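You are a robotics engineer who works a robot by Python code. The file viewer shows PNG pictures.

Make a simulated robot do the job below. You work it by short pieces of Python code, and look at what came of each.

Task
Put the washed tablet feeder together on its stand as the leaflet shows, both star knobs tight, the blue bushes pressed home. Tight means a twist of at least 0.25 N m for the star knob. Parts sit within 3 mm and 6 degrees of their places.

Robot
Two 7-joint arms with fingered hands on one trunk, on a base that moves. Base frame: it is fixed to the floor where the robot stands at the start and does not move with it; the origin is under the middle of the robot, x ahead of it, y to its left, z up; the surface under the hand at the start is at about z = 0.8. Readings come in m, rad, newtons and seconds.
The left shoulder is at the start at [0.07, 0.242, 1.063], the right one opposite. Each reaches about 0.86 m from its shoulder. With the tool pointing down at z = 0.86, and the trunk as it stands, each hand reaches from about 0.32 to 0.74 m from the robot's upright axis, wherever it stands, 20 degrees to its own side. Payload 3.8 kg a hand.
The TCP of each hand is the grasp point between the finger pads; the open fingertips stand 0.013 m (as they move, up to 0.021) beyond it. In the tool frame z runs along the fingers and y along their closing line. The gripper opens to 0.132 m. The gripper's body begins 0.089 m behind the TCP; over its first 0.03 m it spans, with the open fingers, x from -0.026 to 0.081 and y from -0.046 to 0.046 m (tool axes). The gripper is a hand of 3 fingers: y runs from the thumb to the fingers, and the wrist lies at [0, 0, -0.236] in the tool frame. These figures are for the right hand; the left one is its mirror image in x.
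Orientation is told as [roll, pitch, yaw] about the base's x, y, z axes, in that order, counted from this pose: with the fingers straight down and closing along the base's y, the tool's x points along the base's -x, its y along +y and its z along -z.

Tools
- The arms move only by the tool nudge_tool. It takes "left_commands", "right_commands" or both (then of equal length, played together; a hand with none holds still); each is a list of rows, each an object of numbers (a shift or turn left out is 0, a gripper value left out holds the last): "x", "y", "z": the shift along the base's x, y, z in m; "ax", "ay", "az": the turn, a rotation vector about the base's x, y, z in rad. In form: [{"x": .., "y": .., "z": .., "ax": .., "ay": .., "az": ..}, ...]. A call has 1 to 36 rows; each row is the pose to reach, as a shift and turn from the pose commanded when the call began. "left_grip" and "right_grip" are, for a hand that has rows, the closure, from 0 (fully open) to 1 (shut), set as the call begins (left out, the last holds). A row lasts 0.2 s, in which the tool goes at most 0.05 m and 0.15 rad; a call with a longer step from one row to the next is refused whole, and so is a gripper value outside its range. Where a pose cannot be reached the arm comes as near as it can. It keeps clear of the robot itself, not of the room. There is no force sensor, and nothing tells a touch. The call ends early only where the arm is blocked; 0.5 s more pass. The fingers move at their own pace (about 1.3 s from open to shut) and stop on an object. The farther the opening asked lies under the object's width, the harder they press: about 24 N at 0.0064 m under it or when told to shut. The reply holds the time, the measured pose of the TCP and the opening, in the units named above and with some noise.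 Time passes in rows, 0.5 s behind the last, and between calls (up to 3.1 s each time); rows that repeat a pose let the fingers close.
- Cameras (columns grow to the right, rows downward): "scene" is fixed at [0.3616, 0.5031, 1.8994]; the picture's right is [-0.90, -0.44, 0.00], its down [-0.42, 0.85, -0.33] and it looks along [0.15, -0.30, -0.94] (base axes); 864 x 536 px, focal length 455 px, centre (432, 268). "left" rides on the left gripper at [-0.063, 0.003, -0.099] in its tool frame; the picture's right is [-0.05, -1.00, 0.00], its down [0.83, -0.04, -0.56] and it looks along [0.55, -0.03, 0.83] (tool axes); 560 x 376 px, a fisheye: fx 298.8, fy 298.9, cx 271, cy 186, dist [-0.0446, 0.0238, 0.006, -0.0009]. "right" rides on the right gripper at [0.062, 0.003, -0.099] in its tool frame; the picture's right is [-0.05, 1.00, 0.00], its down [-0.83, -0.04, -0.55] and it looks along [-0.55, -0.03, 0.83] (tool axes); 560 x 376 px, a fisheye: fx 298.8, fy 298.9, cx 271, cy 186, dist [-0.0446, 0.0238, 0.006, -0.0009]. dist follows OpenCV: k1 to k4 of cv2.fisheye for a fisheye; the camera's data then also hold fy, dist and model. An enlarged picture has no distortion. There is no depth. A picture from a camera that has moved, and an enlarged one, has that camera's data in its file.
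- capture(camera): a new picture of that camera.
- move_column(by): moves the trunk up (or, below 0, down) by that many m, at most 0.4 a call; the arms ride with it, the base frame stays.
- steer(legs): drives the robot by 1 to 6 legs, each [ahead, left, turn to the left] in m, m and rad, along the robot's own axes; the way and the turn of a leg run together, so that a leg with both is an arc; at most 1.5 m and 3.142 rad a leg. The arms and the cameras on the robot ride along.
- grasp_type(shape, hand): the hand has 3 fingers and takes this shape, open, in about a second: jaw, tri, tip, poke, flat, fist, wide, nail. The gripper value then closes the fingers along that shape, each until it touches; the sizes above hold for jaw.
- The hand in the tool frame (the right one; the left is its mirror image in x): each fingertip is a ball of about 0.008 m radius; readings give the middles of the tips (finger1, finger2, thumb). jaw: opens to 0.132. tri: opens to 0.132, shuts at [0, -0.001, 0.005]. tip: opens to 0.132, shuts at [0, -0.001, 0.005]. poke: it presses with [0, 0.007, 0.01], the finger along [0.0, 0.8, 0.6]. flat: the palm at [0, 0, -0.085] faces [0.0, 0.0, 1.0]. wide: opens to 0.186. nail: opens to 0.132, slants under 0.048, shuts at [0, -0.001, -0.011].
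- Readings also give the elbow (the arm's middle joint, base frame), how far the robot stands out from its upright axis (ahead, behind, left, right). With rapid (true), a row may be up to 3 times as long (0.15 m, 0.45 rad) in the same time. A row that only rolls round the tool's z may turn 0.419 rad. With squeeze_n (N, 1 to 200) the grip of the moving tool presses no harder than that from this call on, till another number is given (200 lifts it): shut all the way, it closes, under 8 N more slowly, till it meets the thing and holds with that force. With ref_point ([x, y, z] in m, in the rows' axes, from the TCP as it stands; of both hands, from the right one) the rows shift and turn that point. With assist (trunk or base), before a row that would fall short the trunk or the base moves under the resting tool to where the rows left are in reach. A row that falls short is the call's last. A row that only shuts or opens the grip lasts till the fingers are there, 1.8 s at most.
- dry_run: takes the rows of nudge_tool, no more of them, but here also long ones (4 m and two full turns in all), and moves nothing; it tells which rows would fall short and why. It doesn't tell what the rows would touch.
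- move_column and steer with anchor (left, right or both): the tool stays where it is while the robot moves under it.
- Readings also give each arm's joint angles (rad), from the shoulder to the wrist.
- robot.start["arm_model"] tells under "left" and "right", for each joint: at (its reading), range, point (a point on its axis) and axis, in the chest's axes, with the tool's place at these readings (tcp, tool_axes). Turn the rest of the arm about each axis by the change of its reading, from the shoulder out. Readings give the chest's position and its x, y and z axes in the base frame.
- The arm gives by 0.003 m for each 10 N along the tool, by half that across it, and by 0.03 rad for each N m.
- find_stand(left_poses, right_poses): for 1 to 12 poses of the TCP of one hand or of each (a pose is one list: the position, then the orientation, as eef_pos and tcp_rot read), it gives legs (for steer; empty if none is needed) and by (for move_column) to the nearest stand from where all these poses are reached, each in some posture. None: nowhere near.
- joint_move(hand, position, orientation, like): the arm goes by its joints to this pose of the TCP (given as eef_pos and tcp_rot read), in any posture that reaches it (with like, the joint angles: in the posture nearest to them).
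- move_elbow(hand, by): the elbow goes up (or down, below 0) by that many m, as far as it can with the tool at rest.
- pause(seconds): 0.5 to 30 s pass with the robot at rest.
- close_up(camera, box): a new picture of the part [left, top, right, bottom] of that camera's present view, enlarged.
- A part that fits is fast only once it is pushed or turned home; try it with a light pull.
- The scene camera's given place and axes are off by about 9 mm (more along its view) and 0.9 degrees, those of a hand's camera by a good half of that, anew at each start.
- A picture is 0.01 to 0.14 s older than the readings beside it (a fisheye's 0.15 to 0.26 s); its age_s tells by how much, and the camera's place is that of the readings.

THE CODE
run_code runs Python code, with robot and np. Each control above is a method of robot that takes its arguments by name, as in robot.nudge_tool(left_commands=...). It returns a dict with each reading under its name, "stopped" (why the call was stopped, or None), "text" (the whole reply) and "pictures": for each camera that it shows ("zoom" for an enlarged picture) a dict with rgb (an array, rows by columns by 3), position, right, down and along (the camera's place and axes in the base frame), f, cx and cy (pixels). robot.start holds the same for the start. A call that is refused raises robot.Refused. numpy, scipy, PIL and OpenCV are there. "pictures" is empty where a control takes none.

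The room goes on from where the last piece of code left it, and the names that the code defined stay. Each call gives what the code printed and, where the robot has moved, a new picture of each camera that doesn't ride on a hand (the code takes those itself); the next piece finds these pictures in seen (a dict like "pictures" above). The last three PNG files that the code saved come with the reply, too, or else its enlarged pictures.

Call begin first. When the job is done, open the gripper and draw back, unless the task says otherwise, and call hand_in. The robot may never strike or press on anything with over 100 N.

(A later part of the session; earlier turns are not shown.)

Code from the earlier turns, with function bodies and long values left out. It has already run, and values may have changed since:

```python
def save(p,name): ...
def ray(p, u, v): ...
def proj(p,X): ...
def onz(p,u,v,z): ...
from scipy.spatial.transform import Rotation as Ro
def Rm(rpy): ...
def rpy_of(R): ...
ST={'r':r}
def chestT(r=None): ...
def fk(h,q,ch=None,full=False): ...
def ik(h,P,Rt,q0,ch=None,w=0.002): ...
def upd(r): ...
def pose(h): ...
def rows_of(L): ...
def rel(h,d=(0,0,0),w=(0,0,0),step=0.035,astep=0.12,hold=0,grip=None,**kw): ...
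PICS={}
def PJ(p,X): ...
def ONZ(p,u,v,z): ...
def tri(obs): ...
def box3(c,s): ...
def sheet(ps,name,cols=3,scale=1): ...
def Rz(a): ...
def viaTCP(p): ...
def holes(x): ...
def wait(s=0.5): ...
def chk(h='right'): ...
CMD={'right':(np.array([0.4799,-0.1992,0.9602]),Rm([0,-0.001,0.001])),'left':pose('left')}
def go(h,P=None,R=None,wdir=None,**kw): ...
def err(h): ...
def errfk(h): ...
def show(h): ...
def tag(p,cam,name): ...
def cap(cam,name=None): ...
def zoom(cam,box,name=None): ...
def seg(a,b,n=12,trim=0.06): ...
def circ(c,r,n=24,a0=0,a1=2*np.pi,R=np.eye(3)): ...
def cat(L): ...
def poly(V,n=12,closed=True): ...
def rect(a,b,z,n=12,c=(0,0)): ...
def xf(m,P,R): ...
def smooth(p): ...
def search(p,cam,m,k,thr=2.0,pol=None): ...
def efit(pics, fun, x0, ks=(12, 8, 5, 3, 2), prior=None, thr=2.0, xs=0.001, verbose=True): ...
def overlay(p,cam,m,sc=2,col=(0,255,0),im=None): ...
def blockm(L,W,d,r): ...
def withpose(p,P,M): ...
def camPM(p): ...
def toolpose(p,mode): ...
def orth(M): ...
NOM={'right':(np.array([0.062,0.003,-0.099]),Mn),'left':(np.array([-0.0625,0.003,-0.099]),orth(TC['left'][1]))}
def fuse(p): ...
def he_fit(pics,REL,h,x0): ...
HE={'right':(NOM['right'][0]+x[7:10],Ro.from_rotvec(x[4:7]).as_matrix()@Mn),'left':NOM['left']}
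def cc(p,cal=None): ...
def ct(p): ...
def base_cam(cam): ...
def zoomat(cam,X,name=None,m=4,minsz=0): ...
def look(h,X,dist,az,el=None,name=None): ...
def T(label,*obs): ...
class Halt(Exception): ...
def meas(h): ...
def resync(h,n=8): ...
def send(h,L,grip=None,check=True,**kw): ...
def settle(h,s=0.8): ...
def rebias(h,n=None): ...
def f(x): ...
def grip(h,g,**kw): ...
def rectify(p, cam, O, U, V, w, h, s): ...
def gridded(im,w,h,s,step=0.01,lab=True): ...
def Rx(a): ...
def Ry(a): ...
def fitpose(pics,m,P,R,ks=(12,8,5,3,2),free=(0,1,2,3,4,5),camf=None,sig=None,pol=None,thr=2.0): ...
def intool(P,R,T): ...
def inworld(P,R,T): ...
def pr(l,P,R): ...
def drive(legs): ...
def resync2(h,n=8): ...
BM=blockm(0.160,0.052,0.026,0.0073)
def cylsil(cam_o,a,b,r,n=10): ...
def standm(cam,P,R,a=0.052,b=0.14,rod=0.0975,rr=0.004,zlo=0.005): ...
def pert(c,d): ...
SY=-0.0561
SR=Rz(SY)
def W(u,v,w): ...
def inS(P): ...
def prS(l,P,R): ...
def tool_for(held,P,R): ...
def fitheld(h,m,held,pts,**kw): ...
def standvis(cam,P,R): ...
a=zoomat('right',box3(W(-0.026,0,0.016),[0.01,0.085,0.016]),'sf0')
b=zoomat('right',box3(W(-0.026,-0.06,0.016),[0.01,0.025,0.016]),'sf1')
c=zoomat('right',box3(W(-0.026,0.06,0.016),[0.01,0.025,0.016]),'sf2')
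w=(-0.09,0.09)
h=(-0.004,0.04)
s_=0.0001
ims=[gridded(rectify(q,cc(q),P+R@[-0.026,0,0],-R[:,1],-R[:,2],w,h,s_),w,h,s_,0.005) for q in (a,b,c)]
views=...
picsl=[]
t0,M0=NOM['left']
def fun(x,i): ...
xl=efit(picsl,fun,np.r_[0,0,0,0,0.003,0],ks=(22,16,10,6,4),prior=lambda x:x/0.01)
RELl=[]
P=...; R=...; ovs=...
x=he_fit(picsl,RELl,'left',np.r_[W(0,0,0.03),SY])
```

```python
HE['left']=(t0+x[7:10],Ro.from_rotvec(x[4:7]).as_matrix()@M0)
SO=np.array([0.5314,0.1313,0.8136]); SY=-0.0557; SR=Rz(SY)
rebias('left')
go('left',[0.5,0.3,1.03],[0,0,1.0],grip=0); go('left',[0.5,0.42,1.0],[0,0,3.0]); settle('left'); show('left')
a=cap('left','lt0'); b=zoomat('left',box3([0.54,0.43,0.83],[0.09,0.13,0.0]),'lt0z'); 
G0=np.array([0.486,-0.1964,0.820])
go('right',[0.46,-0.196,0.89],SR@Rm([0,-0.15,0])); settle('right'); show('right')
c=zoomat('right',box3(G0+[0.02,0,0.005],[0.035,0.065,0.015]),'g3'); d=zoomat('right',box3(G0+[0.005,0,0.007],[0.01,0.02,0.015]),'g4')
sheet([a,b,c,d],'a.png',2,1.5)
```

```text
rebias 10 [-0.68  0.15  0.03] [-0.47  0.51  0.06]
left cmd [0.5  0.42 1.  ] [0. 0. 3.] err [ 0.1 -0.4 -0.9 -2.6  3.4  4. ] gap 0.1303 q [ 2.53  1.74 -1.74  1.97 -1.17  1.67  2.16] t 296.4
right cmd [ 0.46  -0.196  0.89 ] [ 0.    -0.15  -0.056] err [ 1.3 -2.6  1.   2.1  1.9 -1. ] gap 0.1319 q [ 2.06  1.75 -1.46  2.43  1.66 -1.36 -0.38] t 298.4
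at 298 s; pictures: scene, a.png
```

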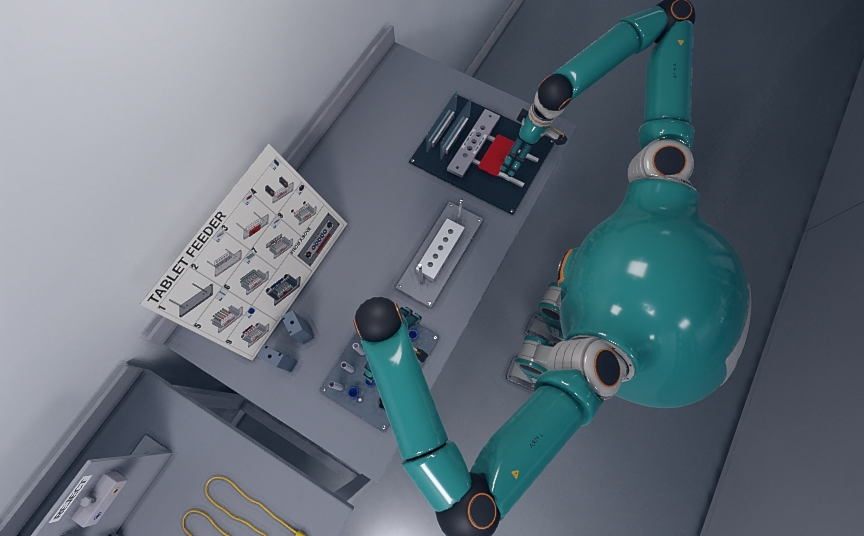

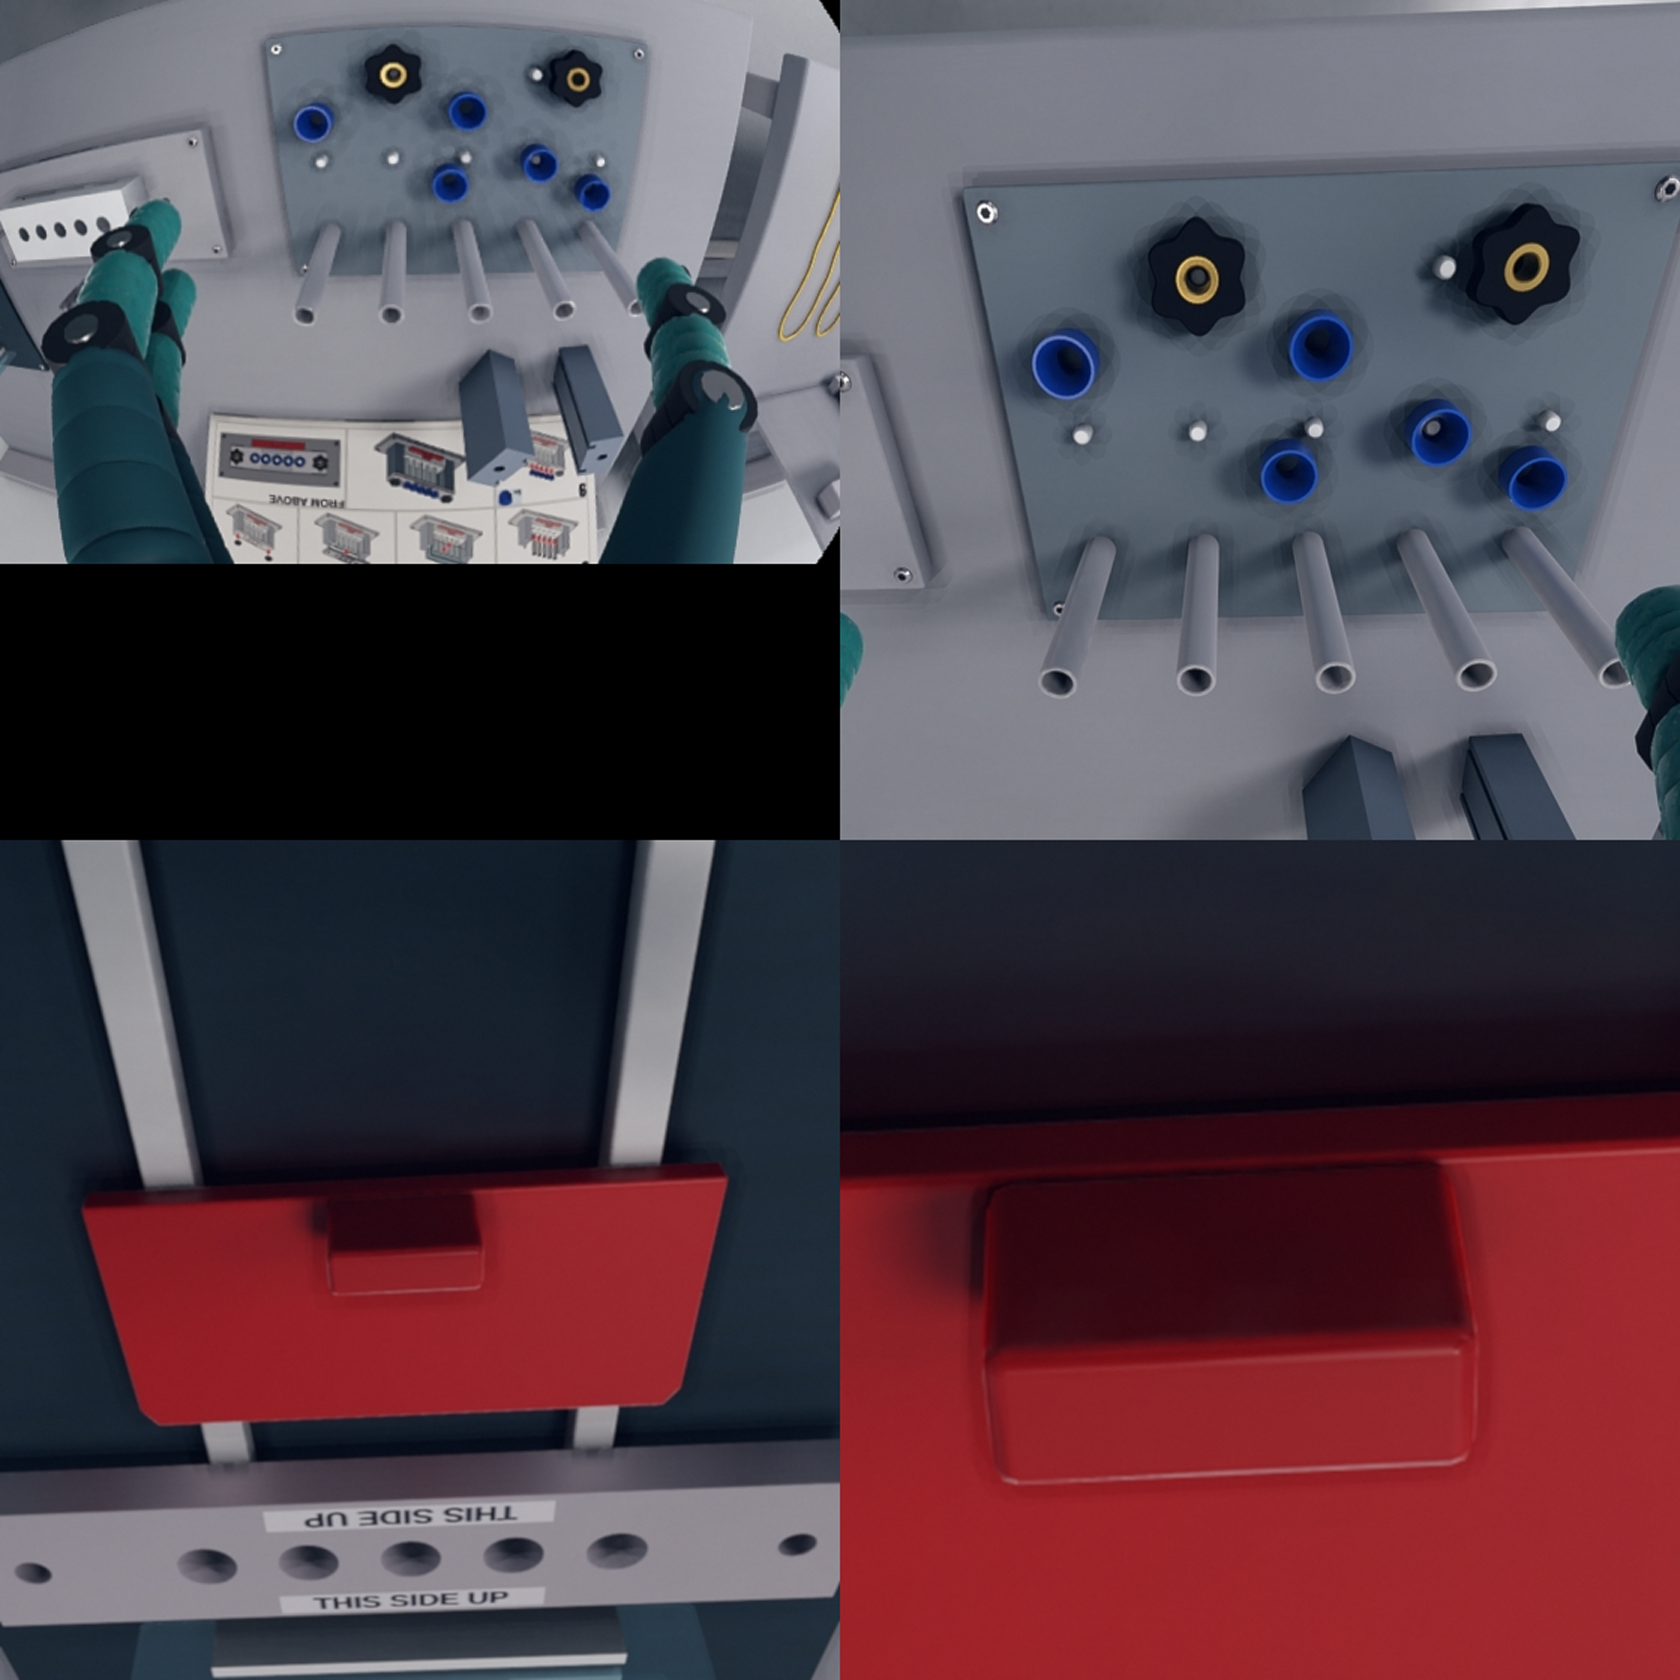

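```python
def gatem(hw,D,ch=0.004):
    return cat([seg([0,-hw,0],[0,-0.018,0],10),seg([0,0.018,0],[0,hw,0],10),seg([0,hw,0],[D-ch-0.001,hw,0],16),seg([0,-hw,0],[D-ch-.001,-hw,0],16),seg([D,-hw+ch,0],[D,hw-ch,0],24)])
gp=[PICS[k] for k in ('g0','g1','g2','g3','tp1')]; gc=[cc(p) for p in gp]
def fun(x,i):
    c=pert(gc[i],x[6+6*i:12+6*i]); return c,xf(gatem(x[4],x[5]),x[:3],Rz(x[3]))
xg=efit(gp,fun,np.r_[G0,SY,0.0612,0.063,np.zeros(30)],ks=(8,5,3,2),prior=lambda x:x[6:]/np.tile([3e-4]*3+[1.3e-3]*3,5)); print(xg[:6]); print((xg[6:].reshape(-1,6)*1000).round(1))
GP,GR=xg[:3],Rz(xg[3])
c3=pert(cc(PICS['g4']),xg[24:30])
w=(-0.025,0.025);h=(-0.024,0.008);s_=0.00006
im1=gridded(rectify(PICS['g4'],c3,GP,-GR[:,1],-GR[:,2],w,h,s_),w,h,s_,0.002)
w=(-0.025,0.025);h=(-0.005,0.027)
im2=gridded(rectify(PICS['g4'],c3,GP+[0,0,0.018],-GR[:,1],GR[:,0],w,h,s_),w,h,s_,0.002)
im3=gridded(rectify(PICS['g1'],fun(xg,1)[0],GP+[0,0,0.018],-GR[:,1],GR[:,0],w,h,s_),w,h,s_,0.002)
sheet([im1,im2,im3],'a.png',2); sheet([overlay(gp[i],*fun(xg,i),1) for i in range(5)],'b.png')
```

```text
efit used [76, 76, 75, 76, 76] of 76 med 0.15
[ 0.4862 -0.1968  0.8212 -0.0563  0.0612  0.061 ]
[[-0.  -0.  -0.1 -0.1 -2.4  0.1]
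 [ 0.   0.1  0.   0.7 -0.3 -0.1]
 [ 0.  -0.1 -0.  -0.2 -0.2  0.3]
 [-0.1 -0.1  0.3  0.1  0.4 -0.5]
 [ 0.   0.1 -0.1  0.7 -0.2 -0.1]]
at 298 s; pictures: a.png, b.png
```

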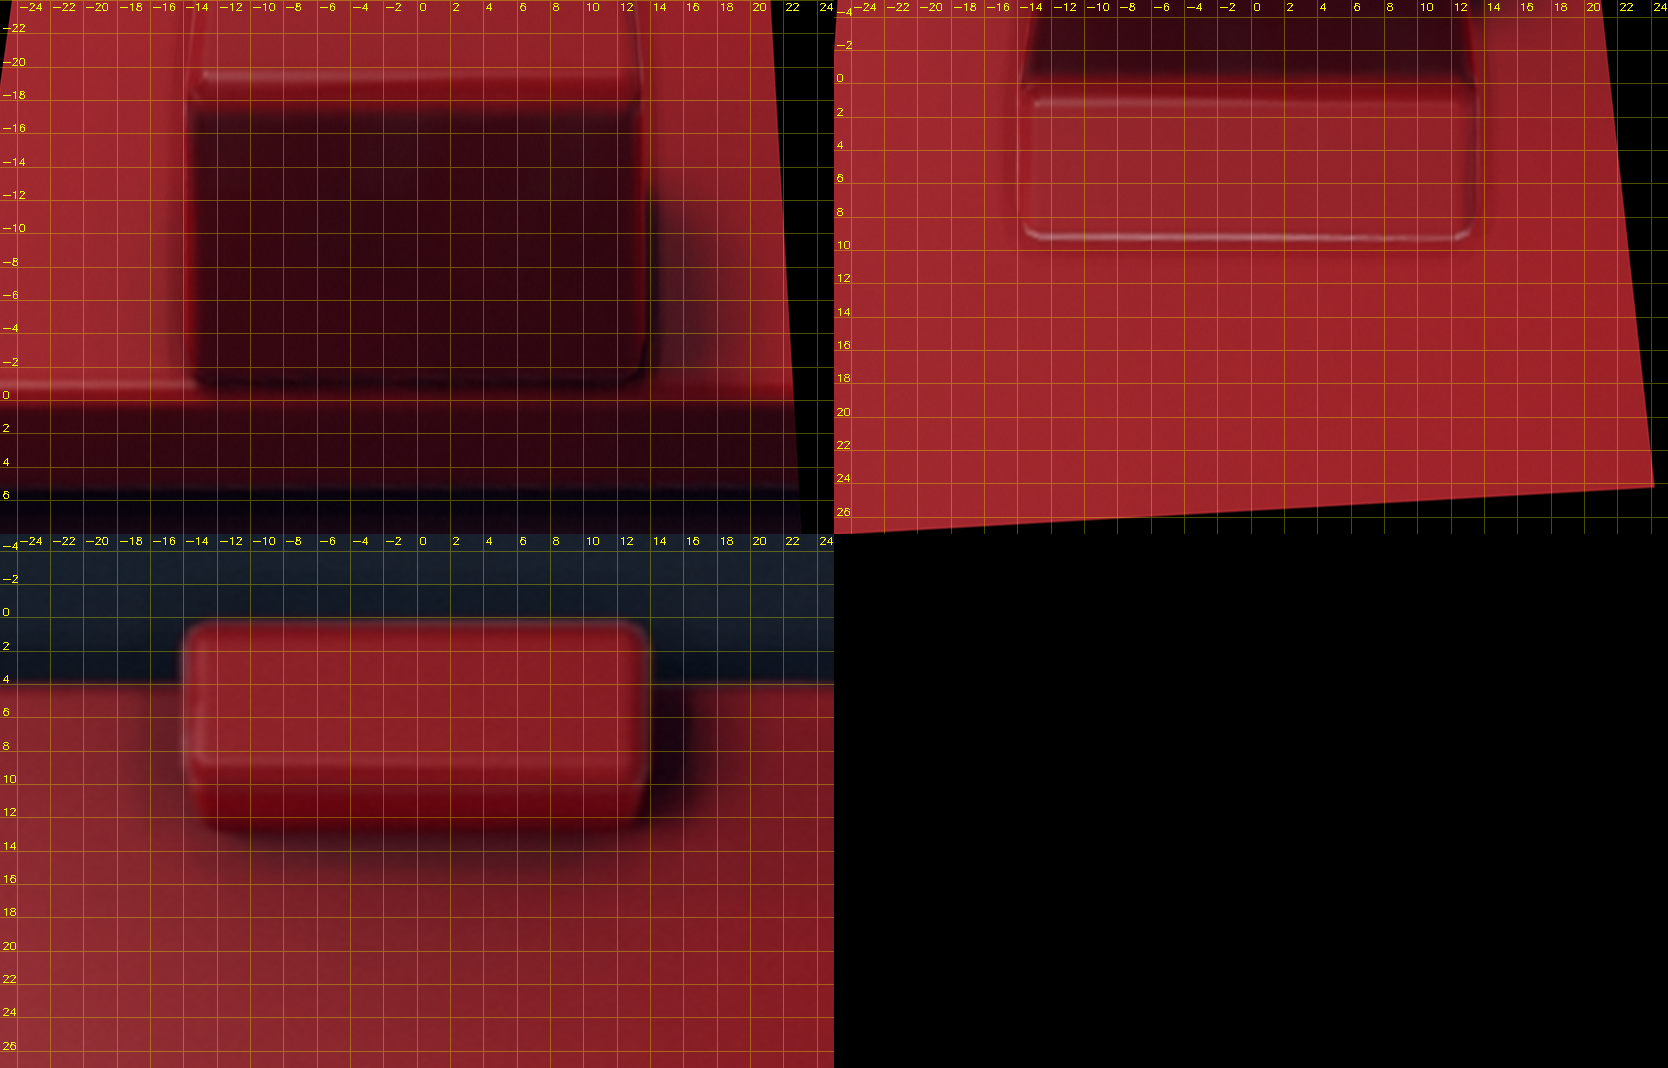

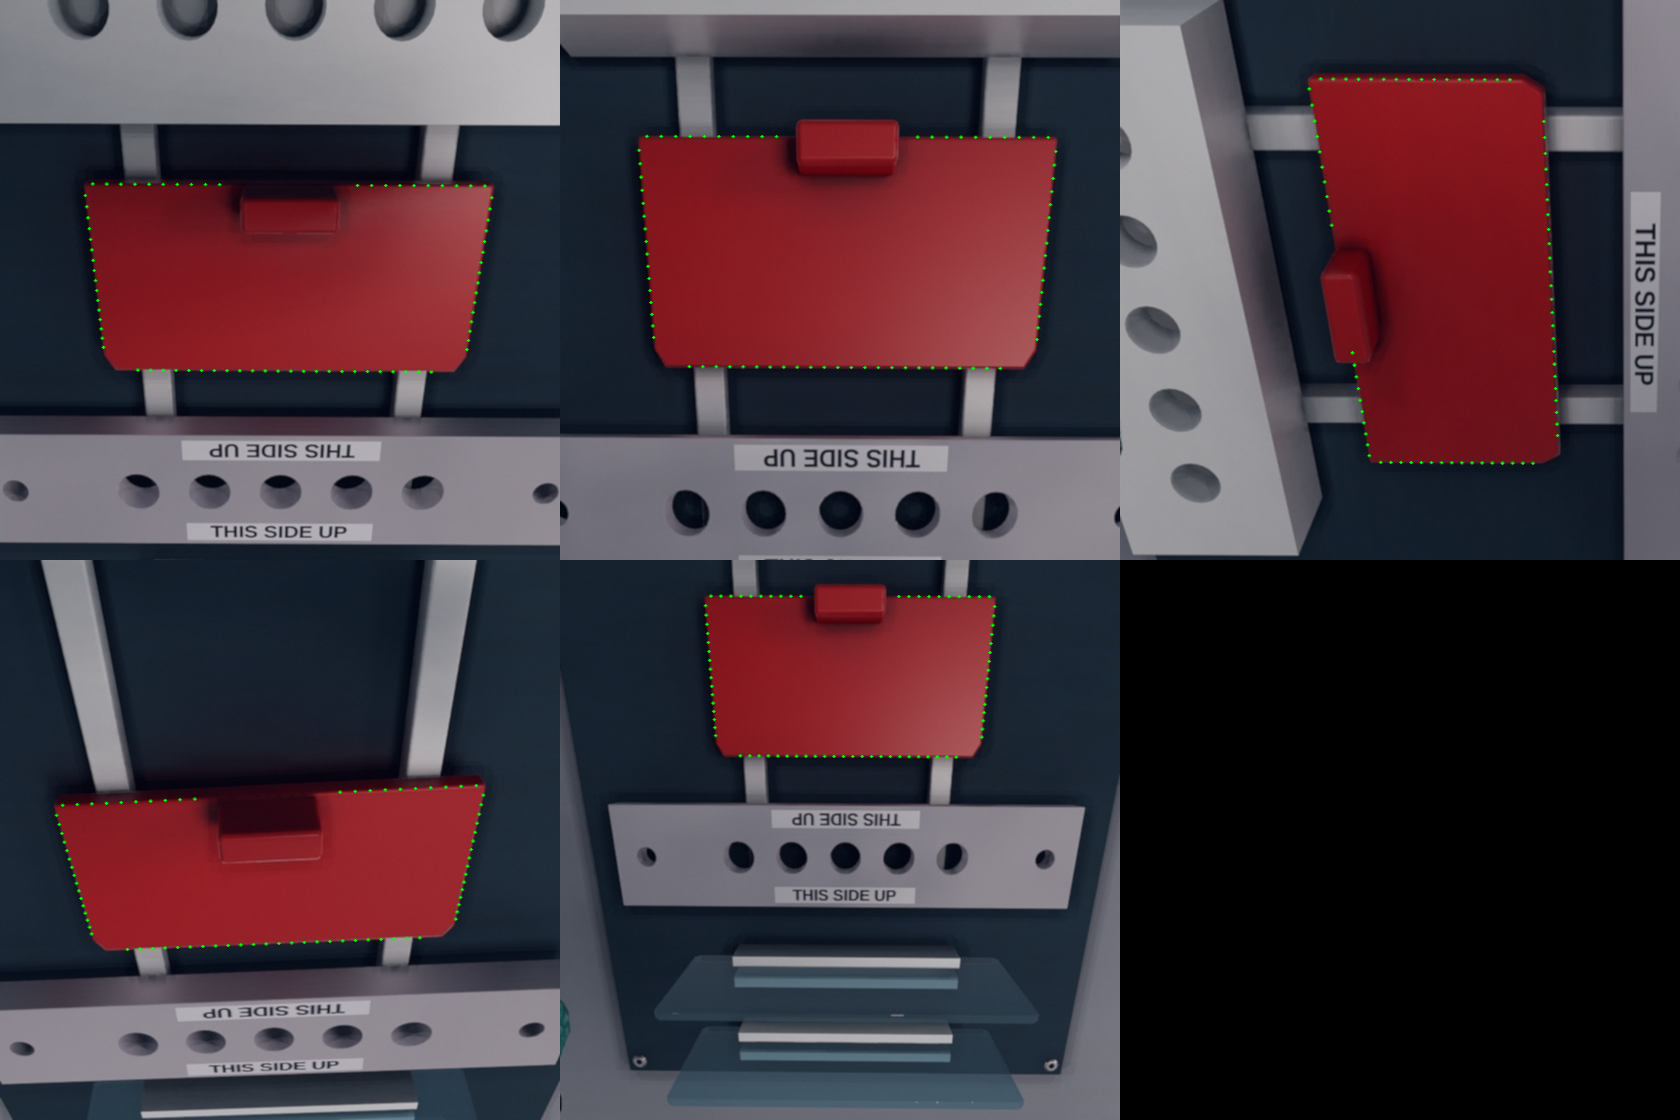

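```python
GM=gatem(0.0612,0.061)
def gclose(gap): return 1-gap/0.132
Pg=GP+GR@[0.005,-0.0000,0.017]
go('right',Pg+[0,0,0.07],[0,0,1.5708+xg[3]],grip=gclose(0.022)); go('right',Pg+[0,0,0.025]); settle('right'); show('right')
p=zoomat('right',box3(GP+[0.03,0.0,0],[0.033,0.063,0])); P,R=fitpose([p],GM,GP,GR,sig=[.01,.01,.0005,.003,.003,.05]); pr('gate',P,R); print('fused-cmd',fuse(p)[0]-CMD['right'][0]); ov=ST['ov']
d=(P-GP)-(fuse(p)[0]-CMD['right'][0]); d[2]=0; print(d)
go('right',Pg+d,step=0.008); wait(0.5); a=cap('right')
print(grip('right',1.0)); wait(); b=cap('right')
rel('right',[0,0,0.03],step=0.006); settle('right'); show('right')
HELD=intool(GP+[0,0,0.03],GR,CMD['right'])
HELD,p=fitheld('right',GM,HELD,box3([0.03,0,0],[0.033,0.063,0]),ks=(25,16,8,5,3,2)); prS('gate',*inworld(*HELD,fuse(p))); pr('held',*HELD)
sheet(ov+ST['ov']+[a,b],'a.png',2)
```

```text
right cmd [ 0.4912 -0.1971  0.8632] [0.    0.    1.515] err [-0.7 -0.2  0.1 -0.1 -2.   1.5] gap 0.0213 q [ 2.03  1.61 -1.51  2.2   1.74 -1.38 -2.07] t 303.2
efit used [68] of 76 med 0.15
gate [ 0.4861 -0.1971  0.8214] [-0.0007 -0.0063 -0.0564]
fused-cmd [-0.0005  0.0001 -0.0002]
[ 0.0004 -0.0003  0.    ]
(0.0072, array([[ 0.012 ,  0.0105,  0.005 ],
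       [-0.0117,  0.0114,  0.0047],
       [-0.0009, -0.0099,  0.0029]]))
right cmd [ 0.4916 -0.1974  0.8682] [0.    0.    1.515] err [ 0.1  0.  -0.   1.9 -2.1  2.5] gap 0.0072 q [ 2.02  1.62 -1.49  2.2   1.75 -1.4  -2.08] t 309.0
efit used [70] of 76 med 0.1
gate (mm in stand) [ -27.46 -330.37   38.05] rot mrad [  3.9 -18.4  12.9]
held [-0.0002  0.0059  0.016 ] [-2.1984  2.2268  0.0148]
at 309 s; pictures: scene, a.png
```

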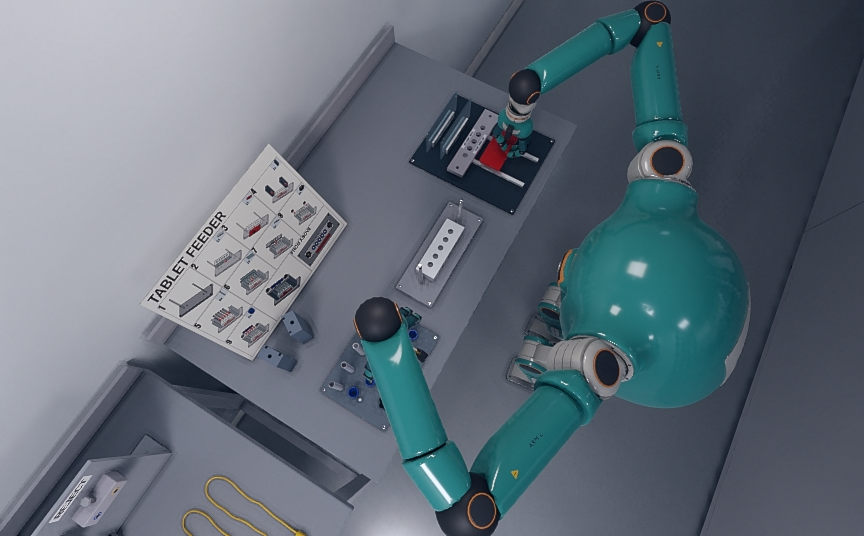

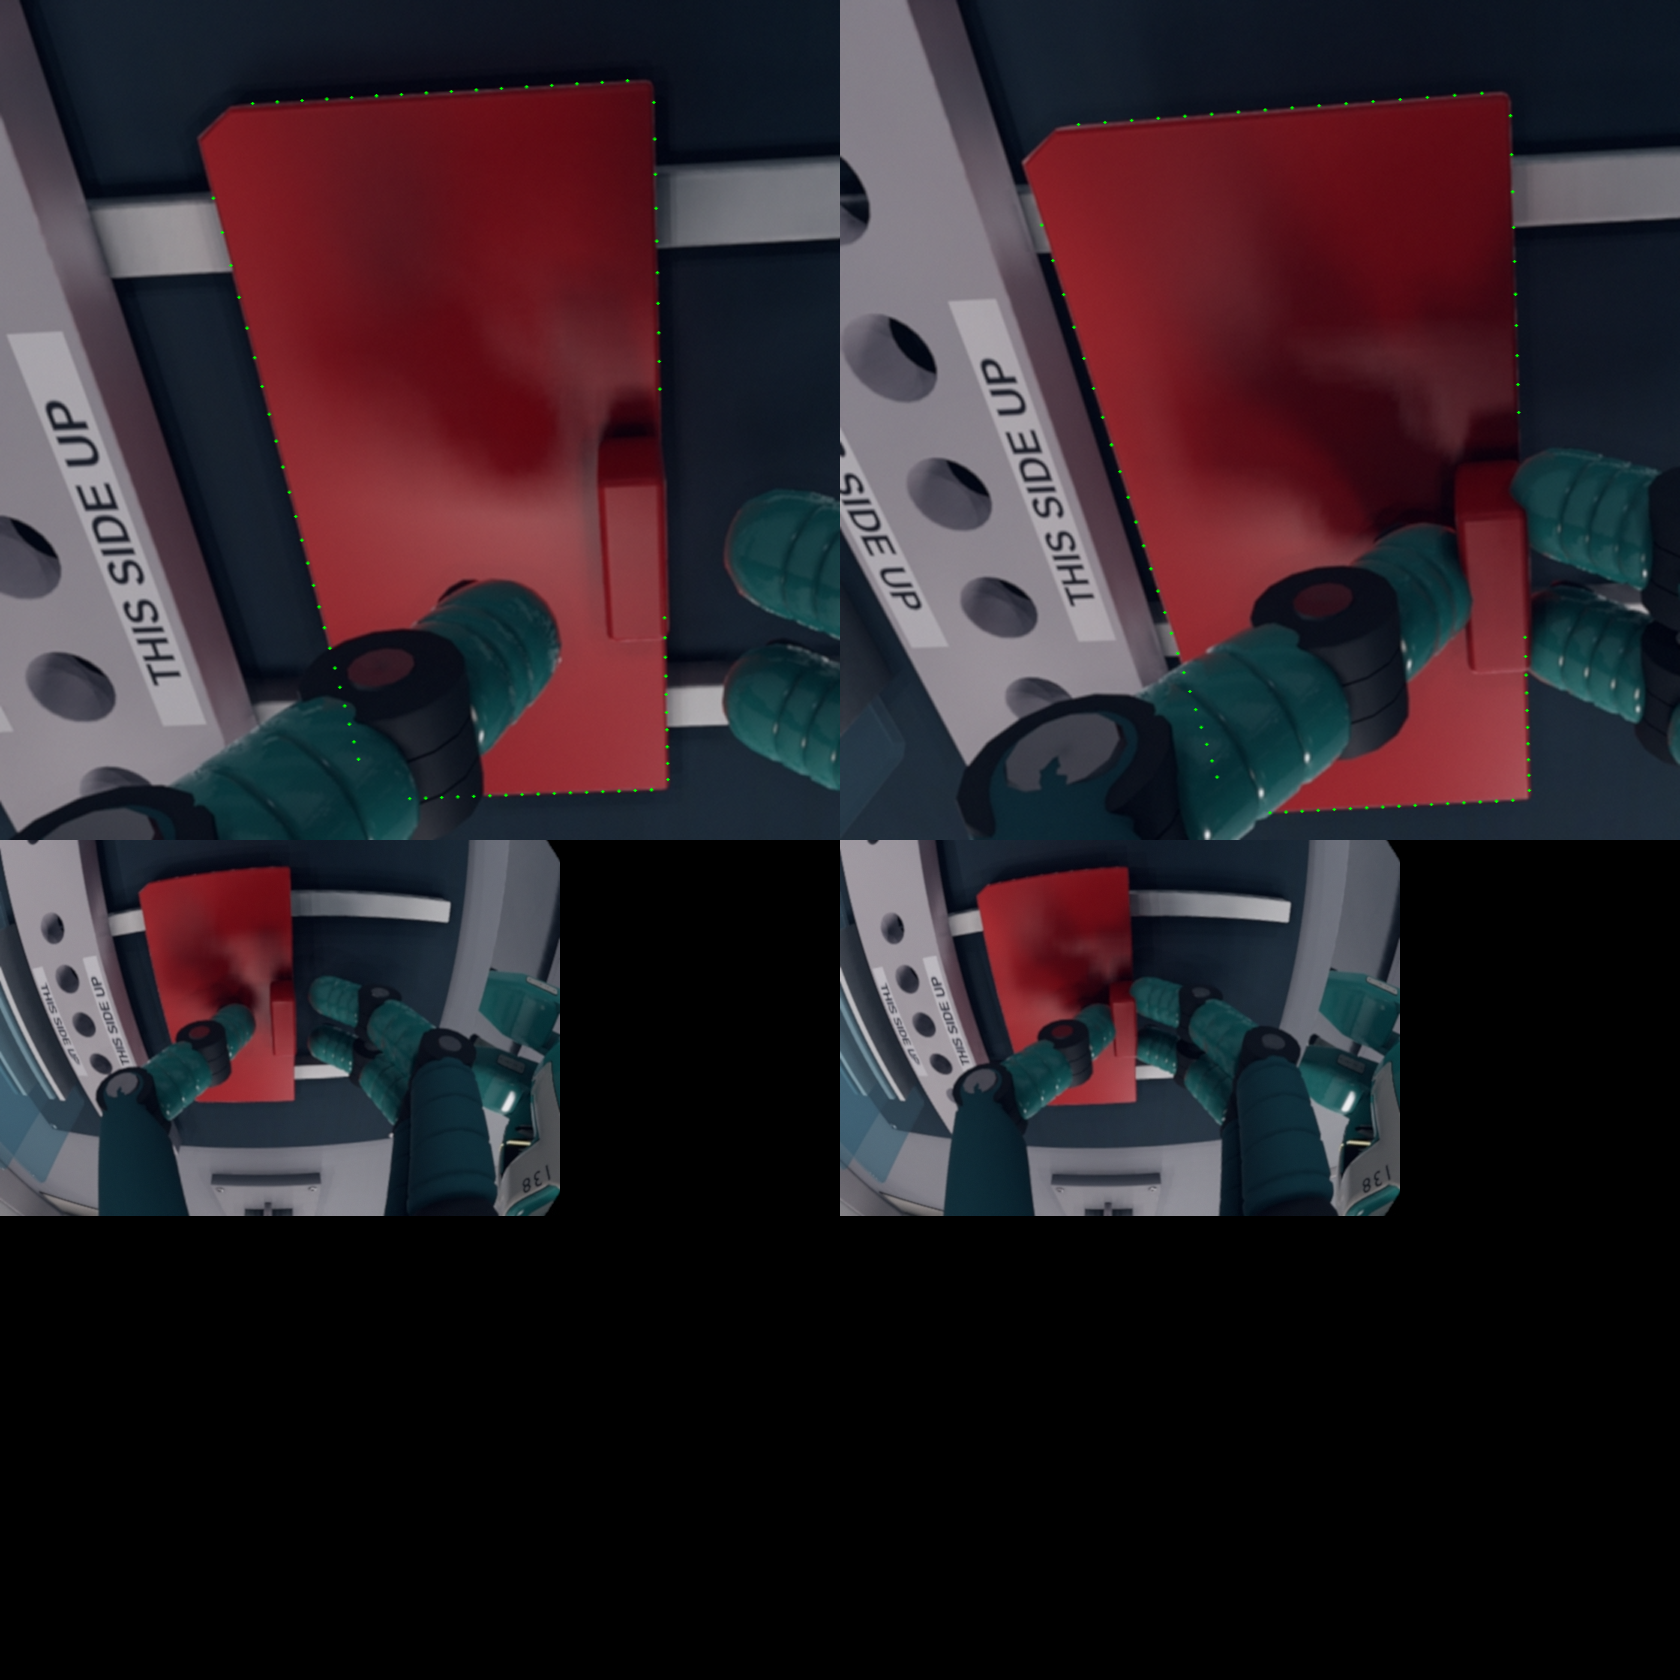

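```python
go('right',[0.45,-0.17,0.92],step=0.02); go('right',*tool_for(HELD,W(-0.105,0,0.08),SR),step=0.025)
go('right',*tool_for(HELD,W(-0.093,0,0.012),SR),step=0.012); settle('right'); show('right')
go('left',[0.48,0.36,1.0],[0,0,1.515],grip=0.35); go('left',W(-0.07,0.2,0.08),SR@Rx(-0.6)@Rm([0,0,1.5708])); settle('left'); show('left')
def meas_gate():
    global HELD
    HELD,p=fitheld('right',GM,HELD,box3([0.03,0,0],[0.033,0.063,0]),ks=(12,8,5,3,2)); ov=ST['ov']
    q=zoomat('right',box3(W(0,0,0.03),[0.028,0.082,0])); Pb,Rb=fitpose([q],BM,W(0,0,0.03),SR,ks=(8,5,3,2)); ov+=ST['ov']; prS('blk',Pb,Rb)
    Pg,Rg=inworld(*HELD,fuse(q)); t,Rr=intool(Pg,Rg,(Pb,Rb))
    print('gate in block: origin',(t*1000).round(2),'lead edge',((t+Rr@[0.061,0,0])*1000).round(2),'rot',(Ro.from_matrix(Rr).as_rotvec()*1000).round(1))
    return t,Rr,ov
t,Rr,ov=meas_gate()
l=zoomat('left',box3(W(-0.035,0.05,0.015),[0.025,0.02,0.015]))
sheet(ov+[overlay(l,cc(l),xf(GM,*inworld(*HELD,CMD['right'])),1.5),cap('left')],'a.png',2)
```

```text
right cmd [0.4447 0.1359 0.8415] [0.015 0.002 1.502] err [ 0.5 -0.3 -0.5  3.3  2.3  3.7] gap 0.0071 q [ 2.21  0.58 -1.52  1.9   1.73 -1.34 -1.31] t 315.7
left cmd [0.4726 0.3349 0.8936] [0.    0.6   1.515] err [-0.  -0.6  0.6  2.9 -1.   0.5] gap 0.086 q [ 2.1   1.87 -1.74  2.11 -0.83  1.04  0.36] t 321.2
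efit used [69] of 76 med 0.07
efit used [101] of 136 med 0.19
blk (mm in stand) [-0.38  0.55 30.75] rot mrad [-2.  -3.6 -0.4]
gate in block: origin [-92.83  -0.14 -19.16] lead edge [-31.84   0.19 -19.73] rot [4.7 9.3 5.4]
at 321 s; pictures: scene, a.png
```

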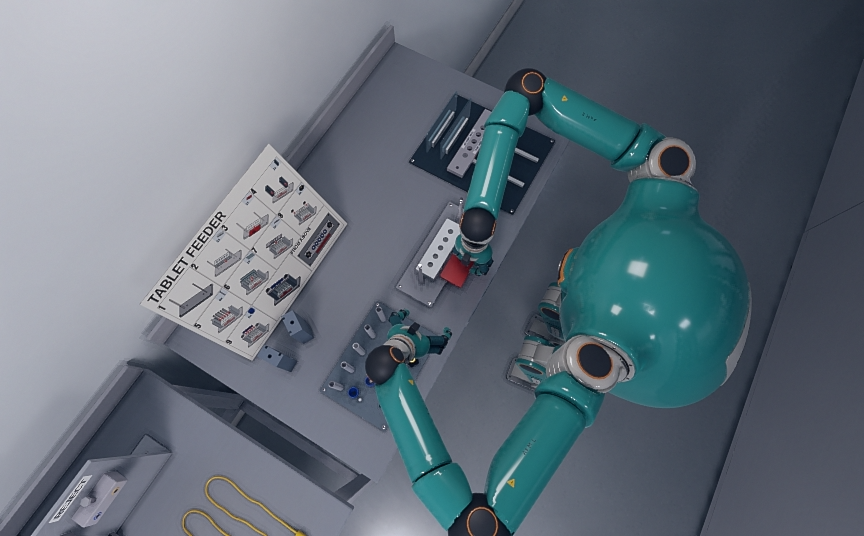

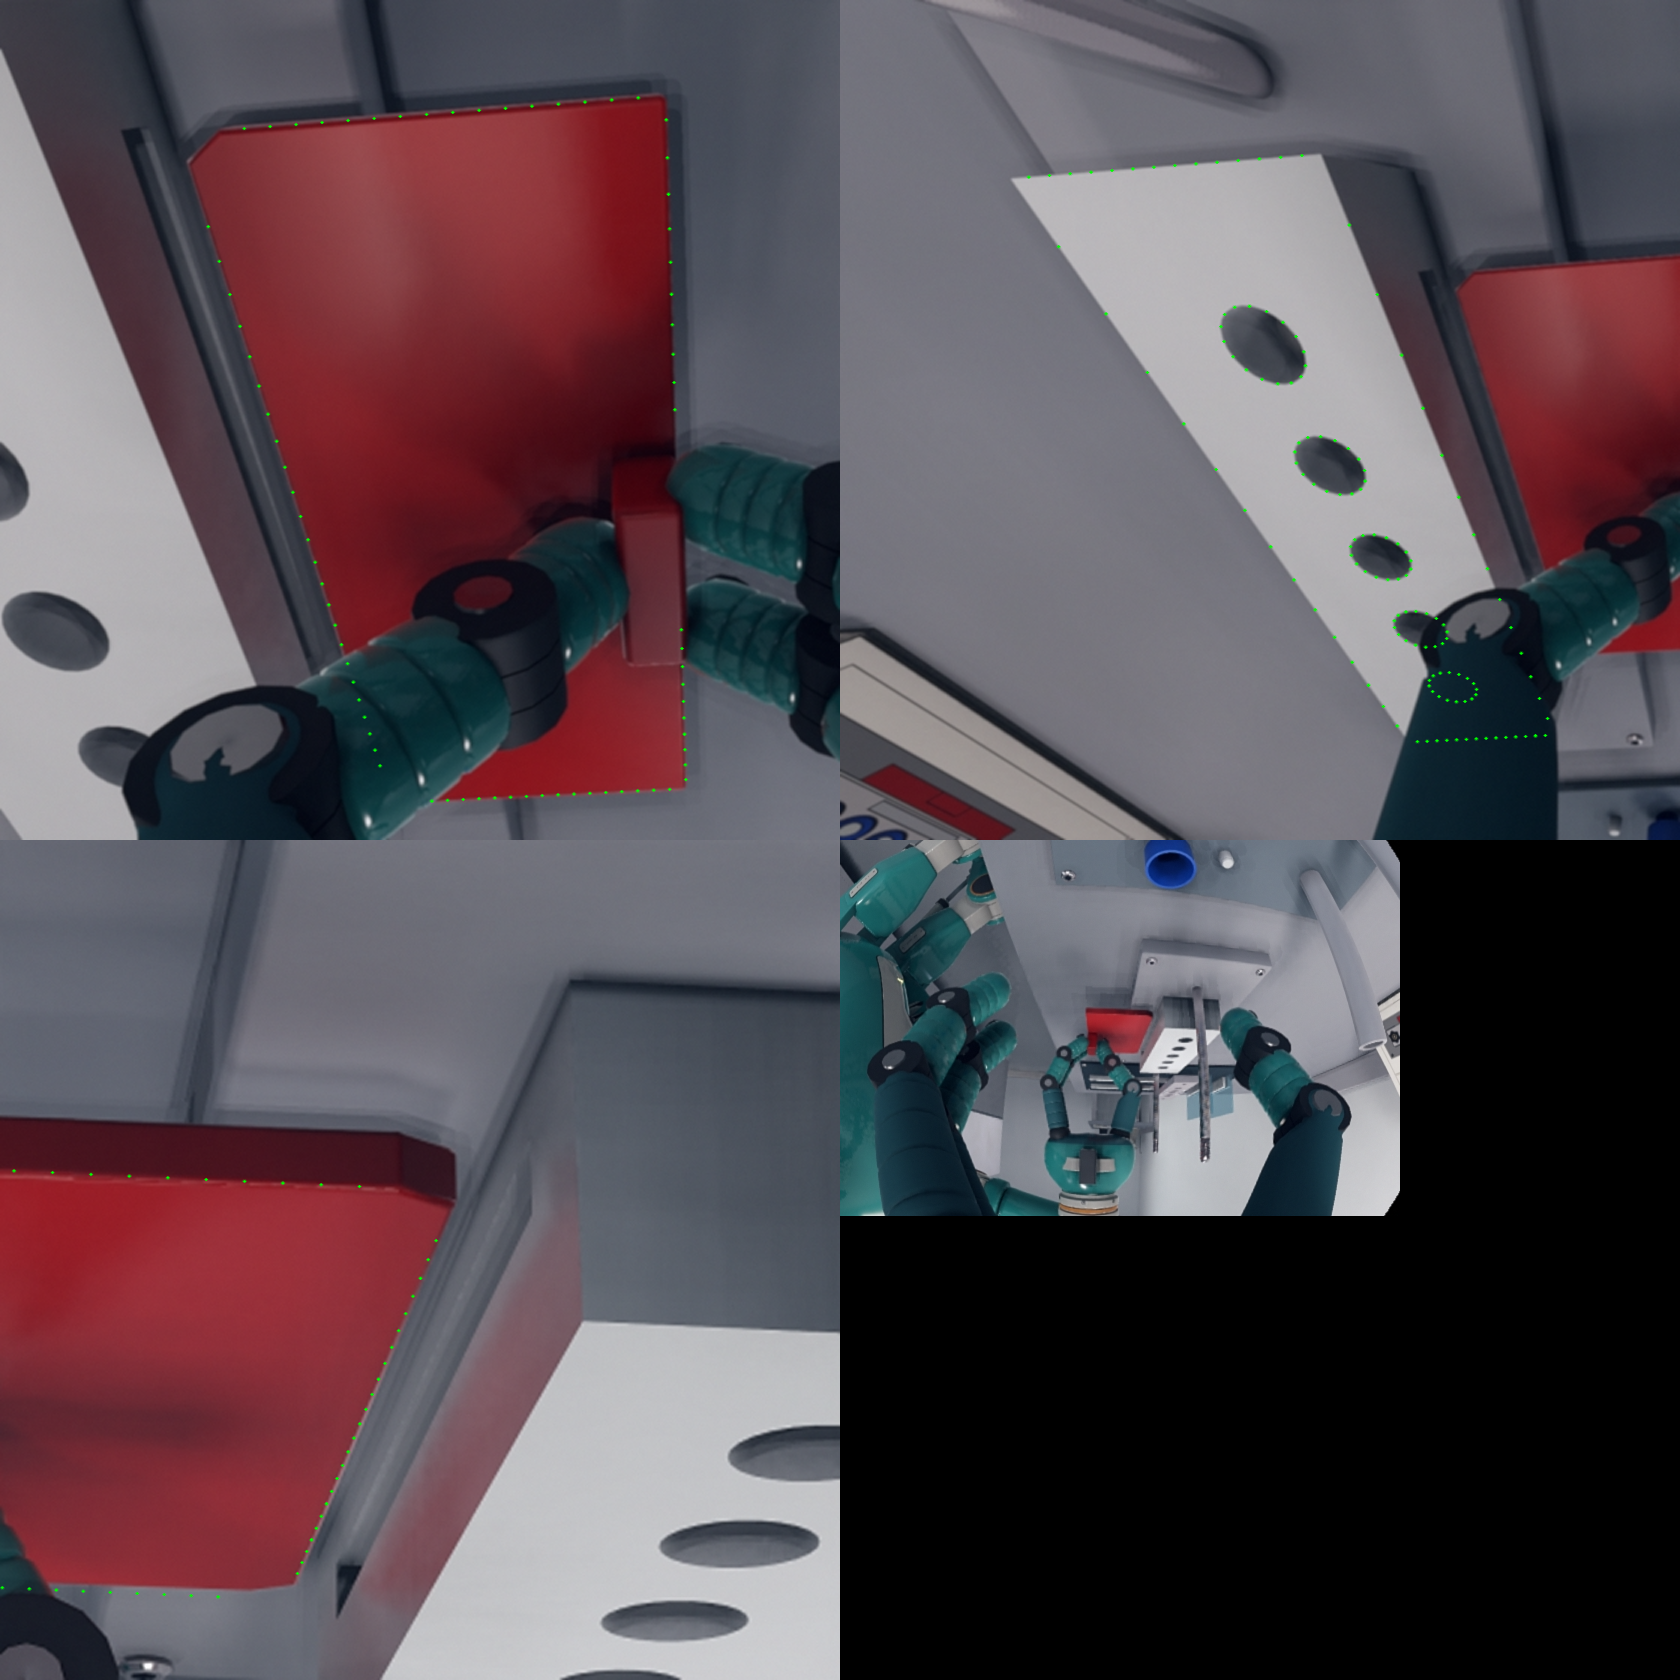

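```python
def regcam(p,m,P,R,ks=(8,5,3,2),sig=[.002,.002,.002,.004,.004,.004],**kw):
    # returns correction (Rc,tc) that maps measured world to nominal world
    Pb,Rb=fitpose([p],m,P,R,ks=ks,sig=sig,**kw); Rc=R@Rb.T; tc=P-Rc@Pb
    print('  reg',p['hand'],((Pb-P)*1000).round(2),(Ro.from_matrix(Rb@R.T).as_rotvec()*1000).round(1))
    return Rc,tc
def corr(p,c):
    P,M=camPM(cc(p)); q=withpose(p,c[0]@P+c[1],c[0]@M); return q
BT=W(0,0,0.03)
def meas_gate():
    global HELD
    q=zoomat('right',box3(BT,[0.028,0.082,0])); cr=regcam(q,BM,BT,SR)
    ql=zoomat('left',box3(BT,[0.028,0.082,0])); cl=regcam(ql,BM,BT,SR); ov=ST['ov']
    P,R=inworld(*HELD,fuse(q)); P=cr[0]@P+cr[1]; R=cr[0]@R
    pts=box3([0.03,0,0],[0.033,0.063,0])@R.T+P
    a=zoomat('right',pts); b=zoomat('left',pts)
    cs={id(a):corr(a,cr),id(b):corr(b,cl)}
    P,R=fitpose([a,b],GM,P,R,ks=(5,3,2),camf=lambda p:cs[id(p)]); ov+=ST['ov']
    t,Rr=intool(P,R,(BT,SR))
    print('gate in block: origin',(t*1000).round(2),'lead edge',((t+Rr@[0.061,0,0])*1000).round(2),'rot',(Ro.from_matrix(Rr).as_rotvec()*1000).round(1))
    return t,Rr,ov,cl,P,R
t,Rr,ov,cl,P,R=meas_gate()
w=(-0.045,-0.015);h=(0.012,0.032);s_=0.00004
ov.append(gridded(rectify(l,corr(l,cl),BT+SR@[0,0.0615,0],SR[:,0],-SR[:,2],w,h,s_),w,h,s_,0.002))
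sheet(ov,'a.png',2)
```

```text
efit used [101] of 136 med 0.2
  reg right [-0.36  0.56  0.79] [-1.5 -2.1 -0.1]
efit used [134] of 136 med 0.07
  reg left [ 0.51  0.15 -0.01] [-0.2  2.8  0.4]
efit used [70, 64] of 76 med 0.37
gate in block: origin [-92.81  -0.11 -19.21] lead edge [-31.81   0.09 -19.63] rot [5.7 6.8 3.3]
at 321 s; pictures: a.png
```

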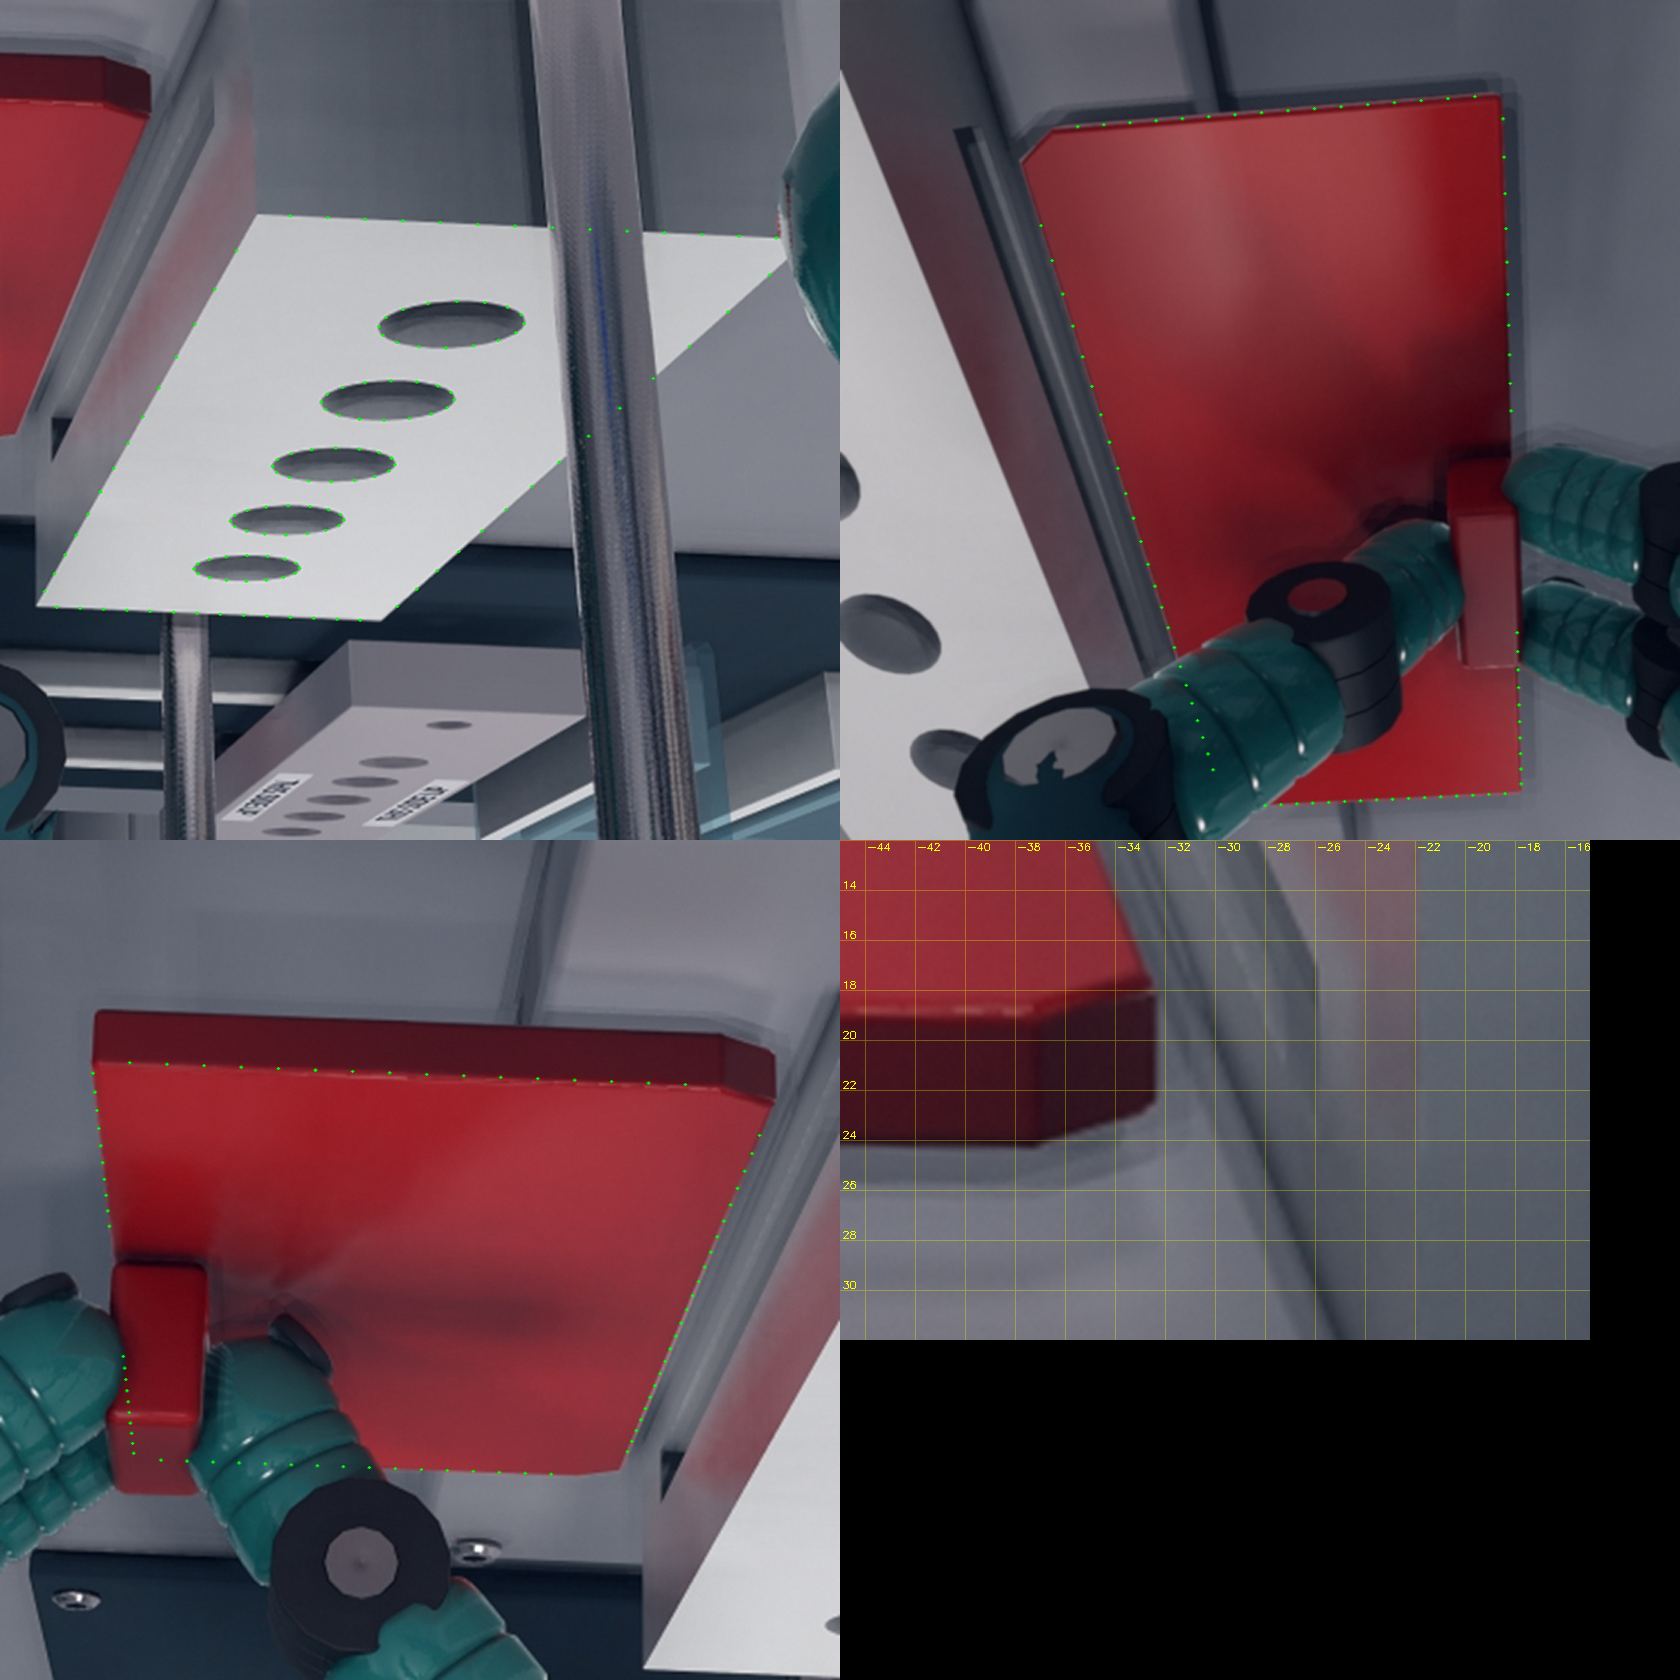

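```python
def correct(h,P,R,Pd,Rd,**kw):
    dR=Rd@R.T; Pt,Rt=CMD[h]; return go(h,Pd+dR@(Pt-P),dR@Rt,**kw)
correct('right',P,R,BT+SR@[-0.0885,0,-0.0182],SR,step=0.003); wait(0.8)
t,Rr,ov,cl,P,R=meas_gate()
l=zoomat('left',box3(W(-0.03,0.06,0.01),[0.012,0.005,0.008])); l2=zoomat('left',box3(W(-0.03,-0.06,0.01),[0.012,0.005,0.008]))
sheet([ov[1],ov[2],l,l2],'a.png',2,0.8)
```

```text
efit used [99] of 136 med 0.2
  reg right [-0.23 -0.01  1.06] [-1.7 -3.1 -0.1]
efit used [134] of 136 med 0.06
  reg left [ 0.5   0.1  -0.03] [-0.3  2.8  0.4]
efit used [71, 68] of 76 med 0.29
gate in block: origin [-88.58   0.34 -18.56] lead edge [-27.58  -0.08 -19.3 ] rot [-0.5 12.1 -6.9]
at 323 s; pictures: scene, a.png
```

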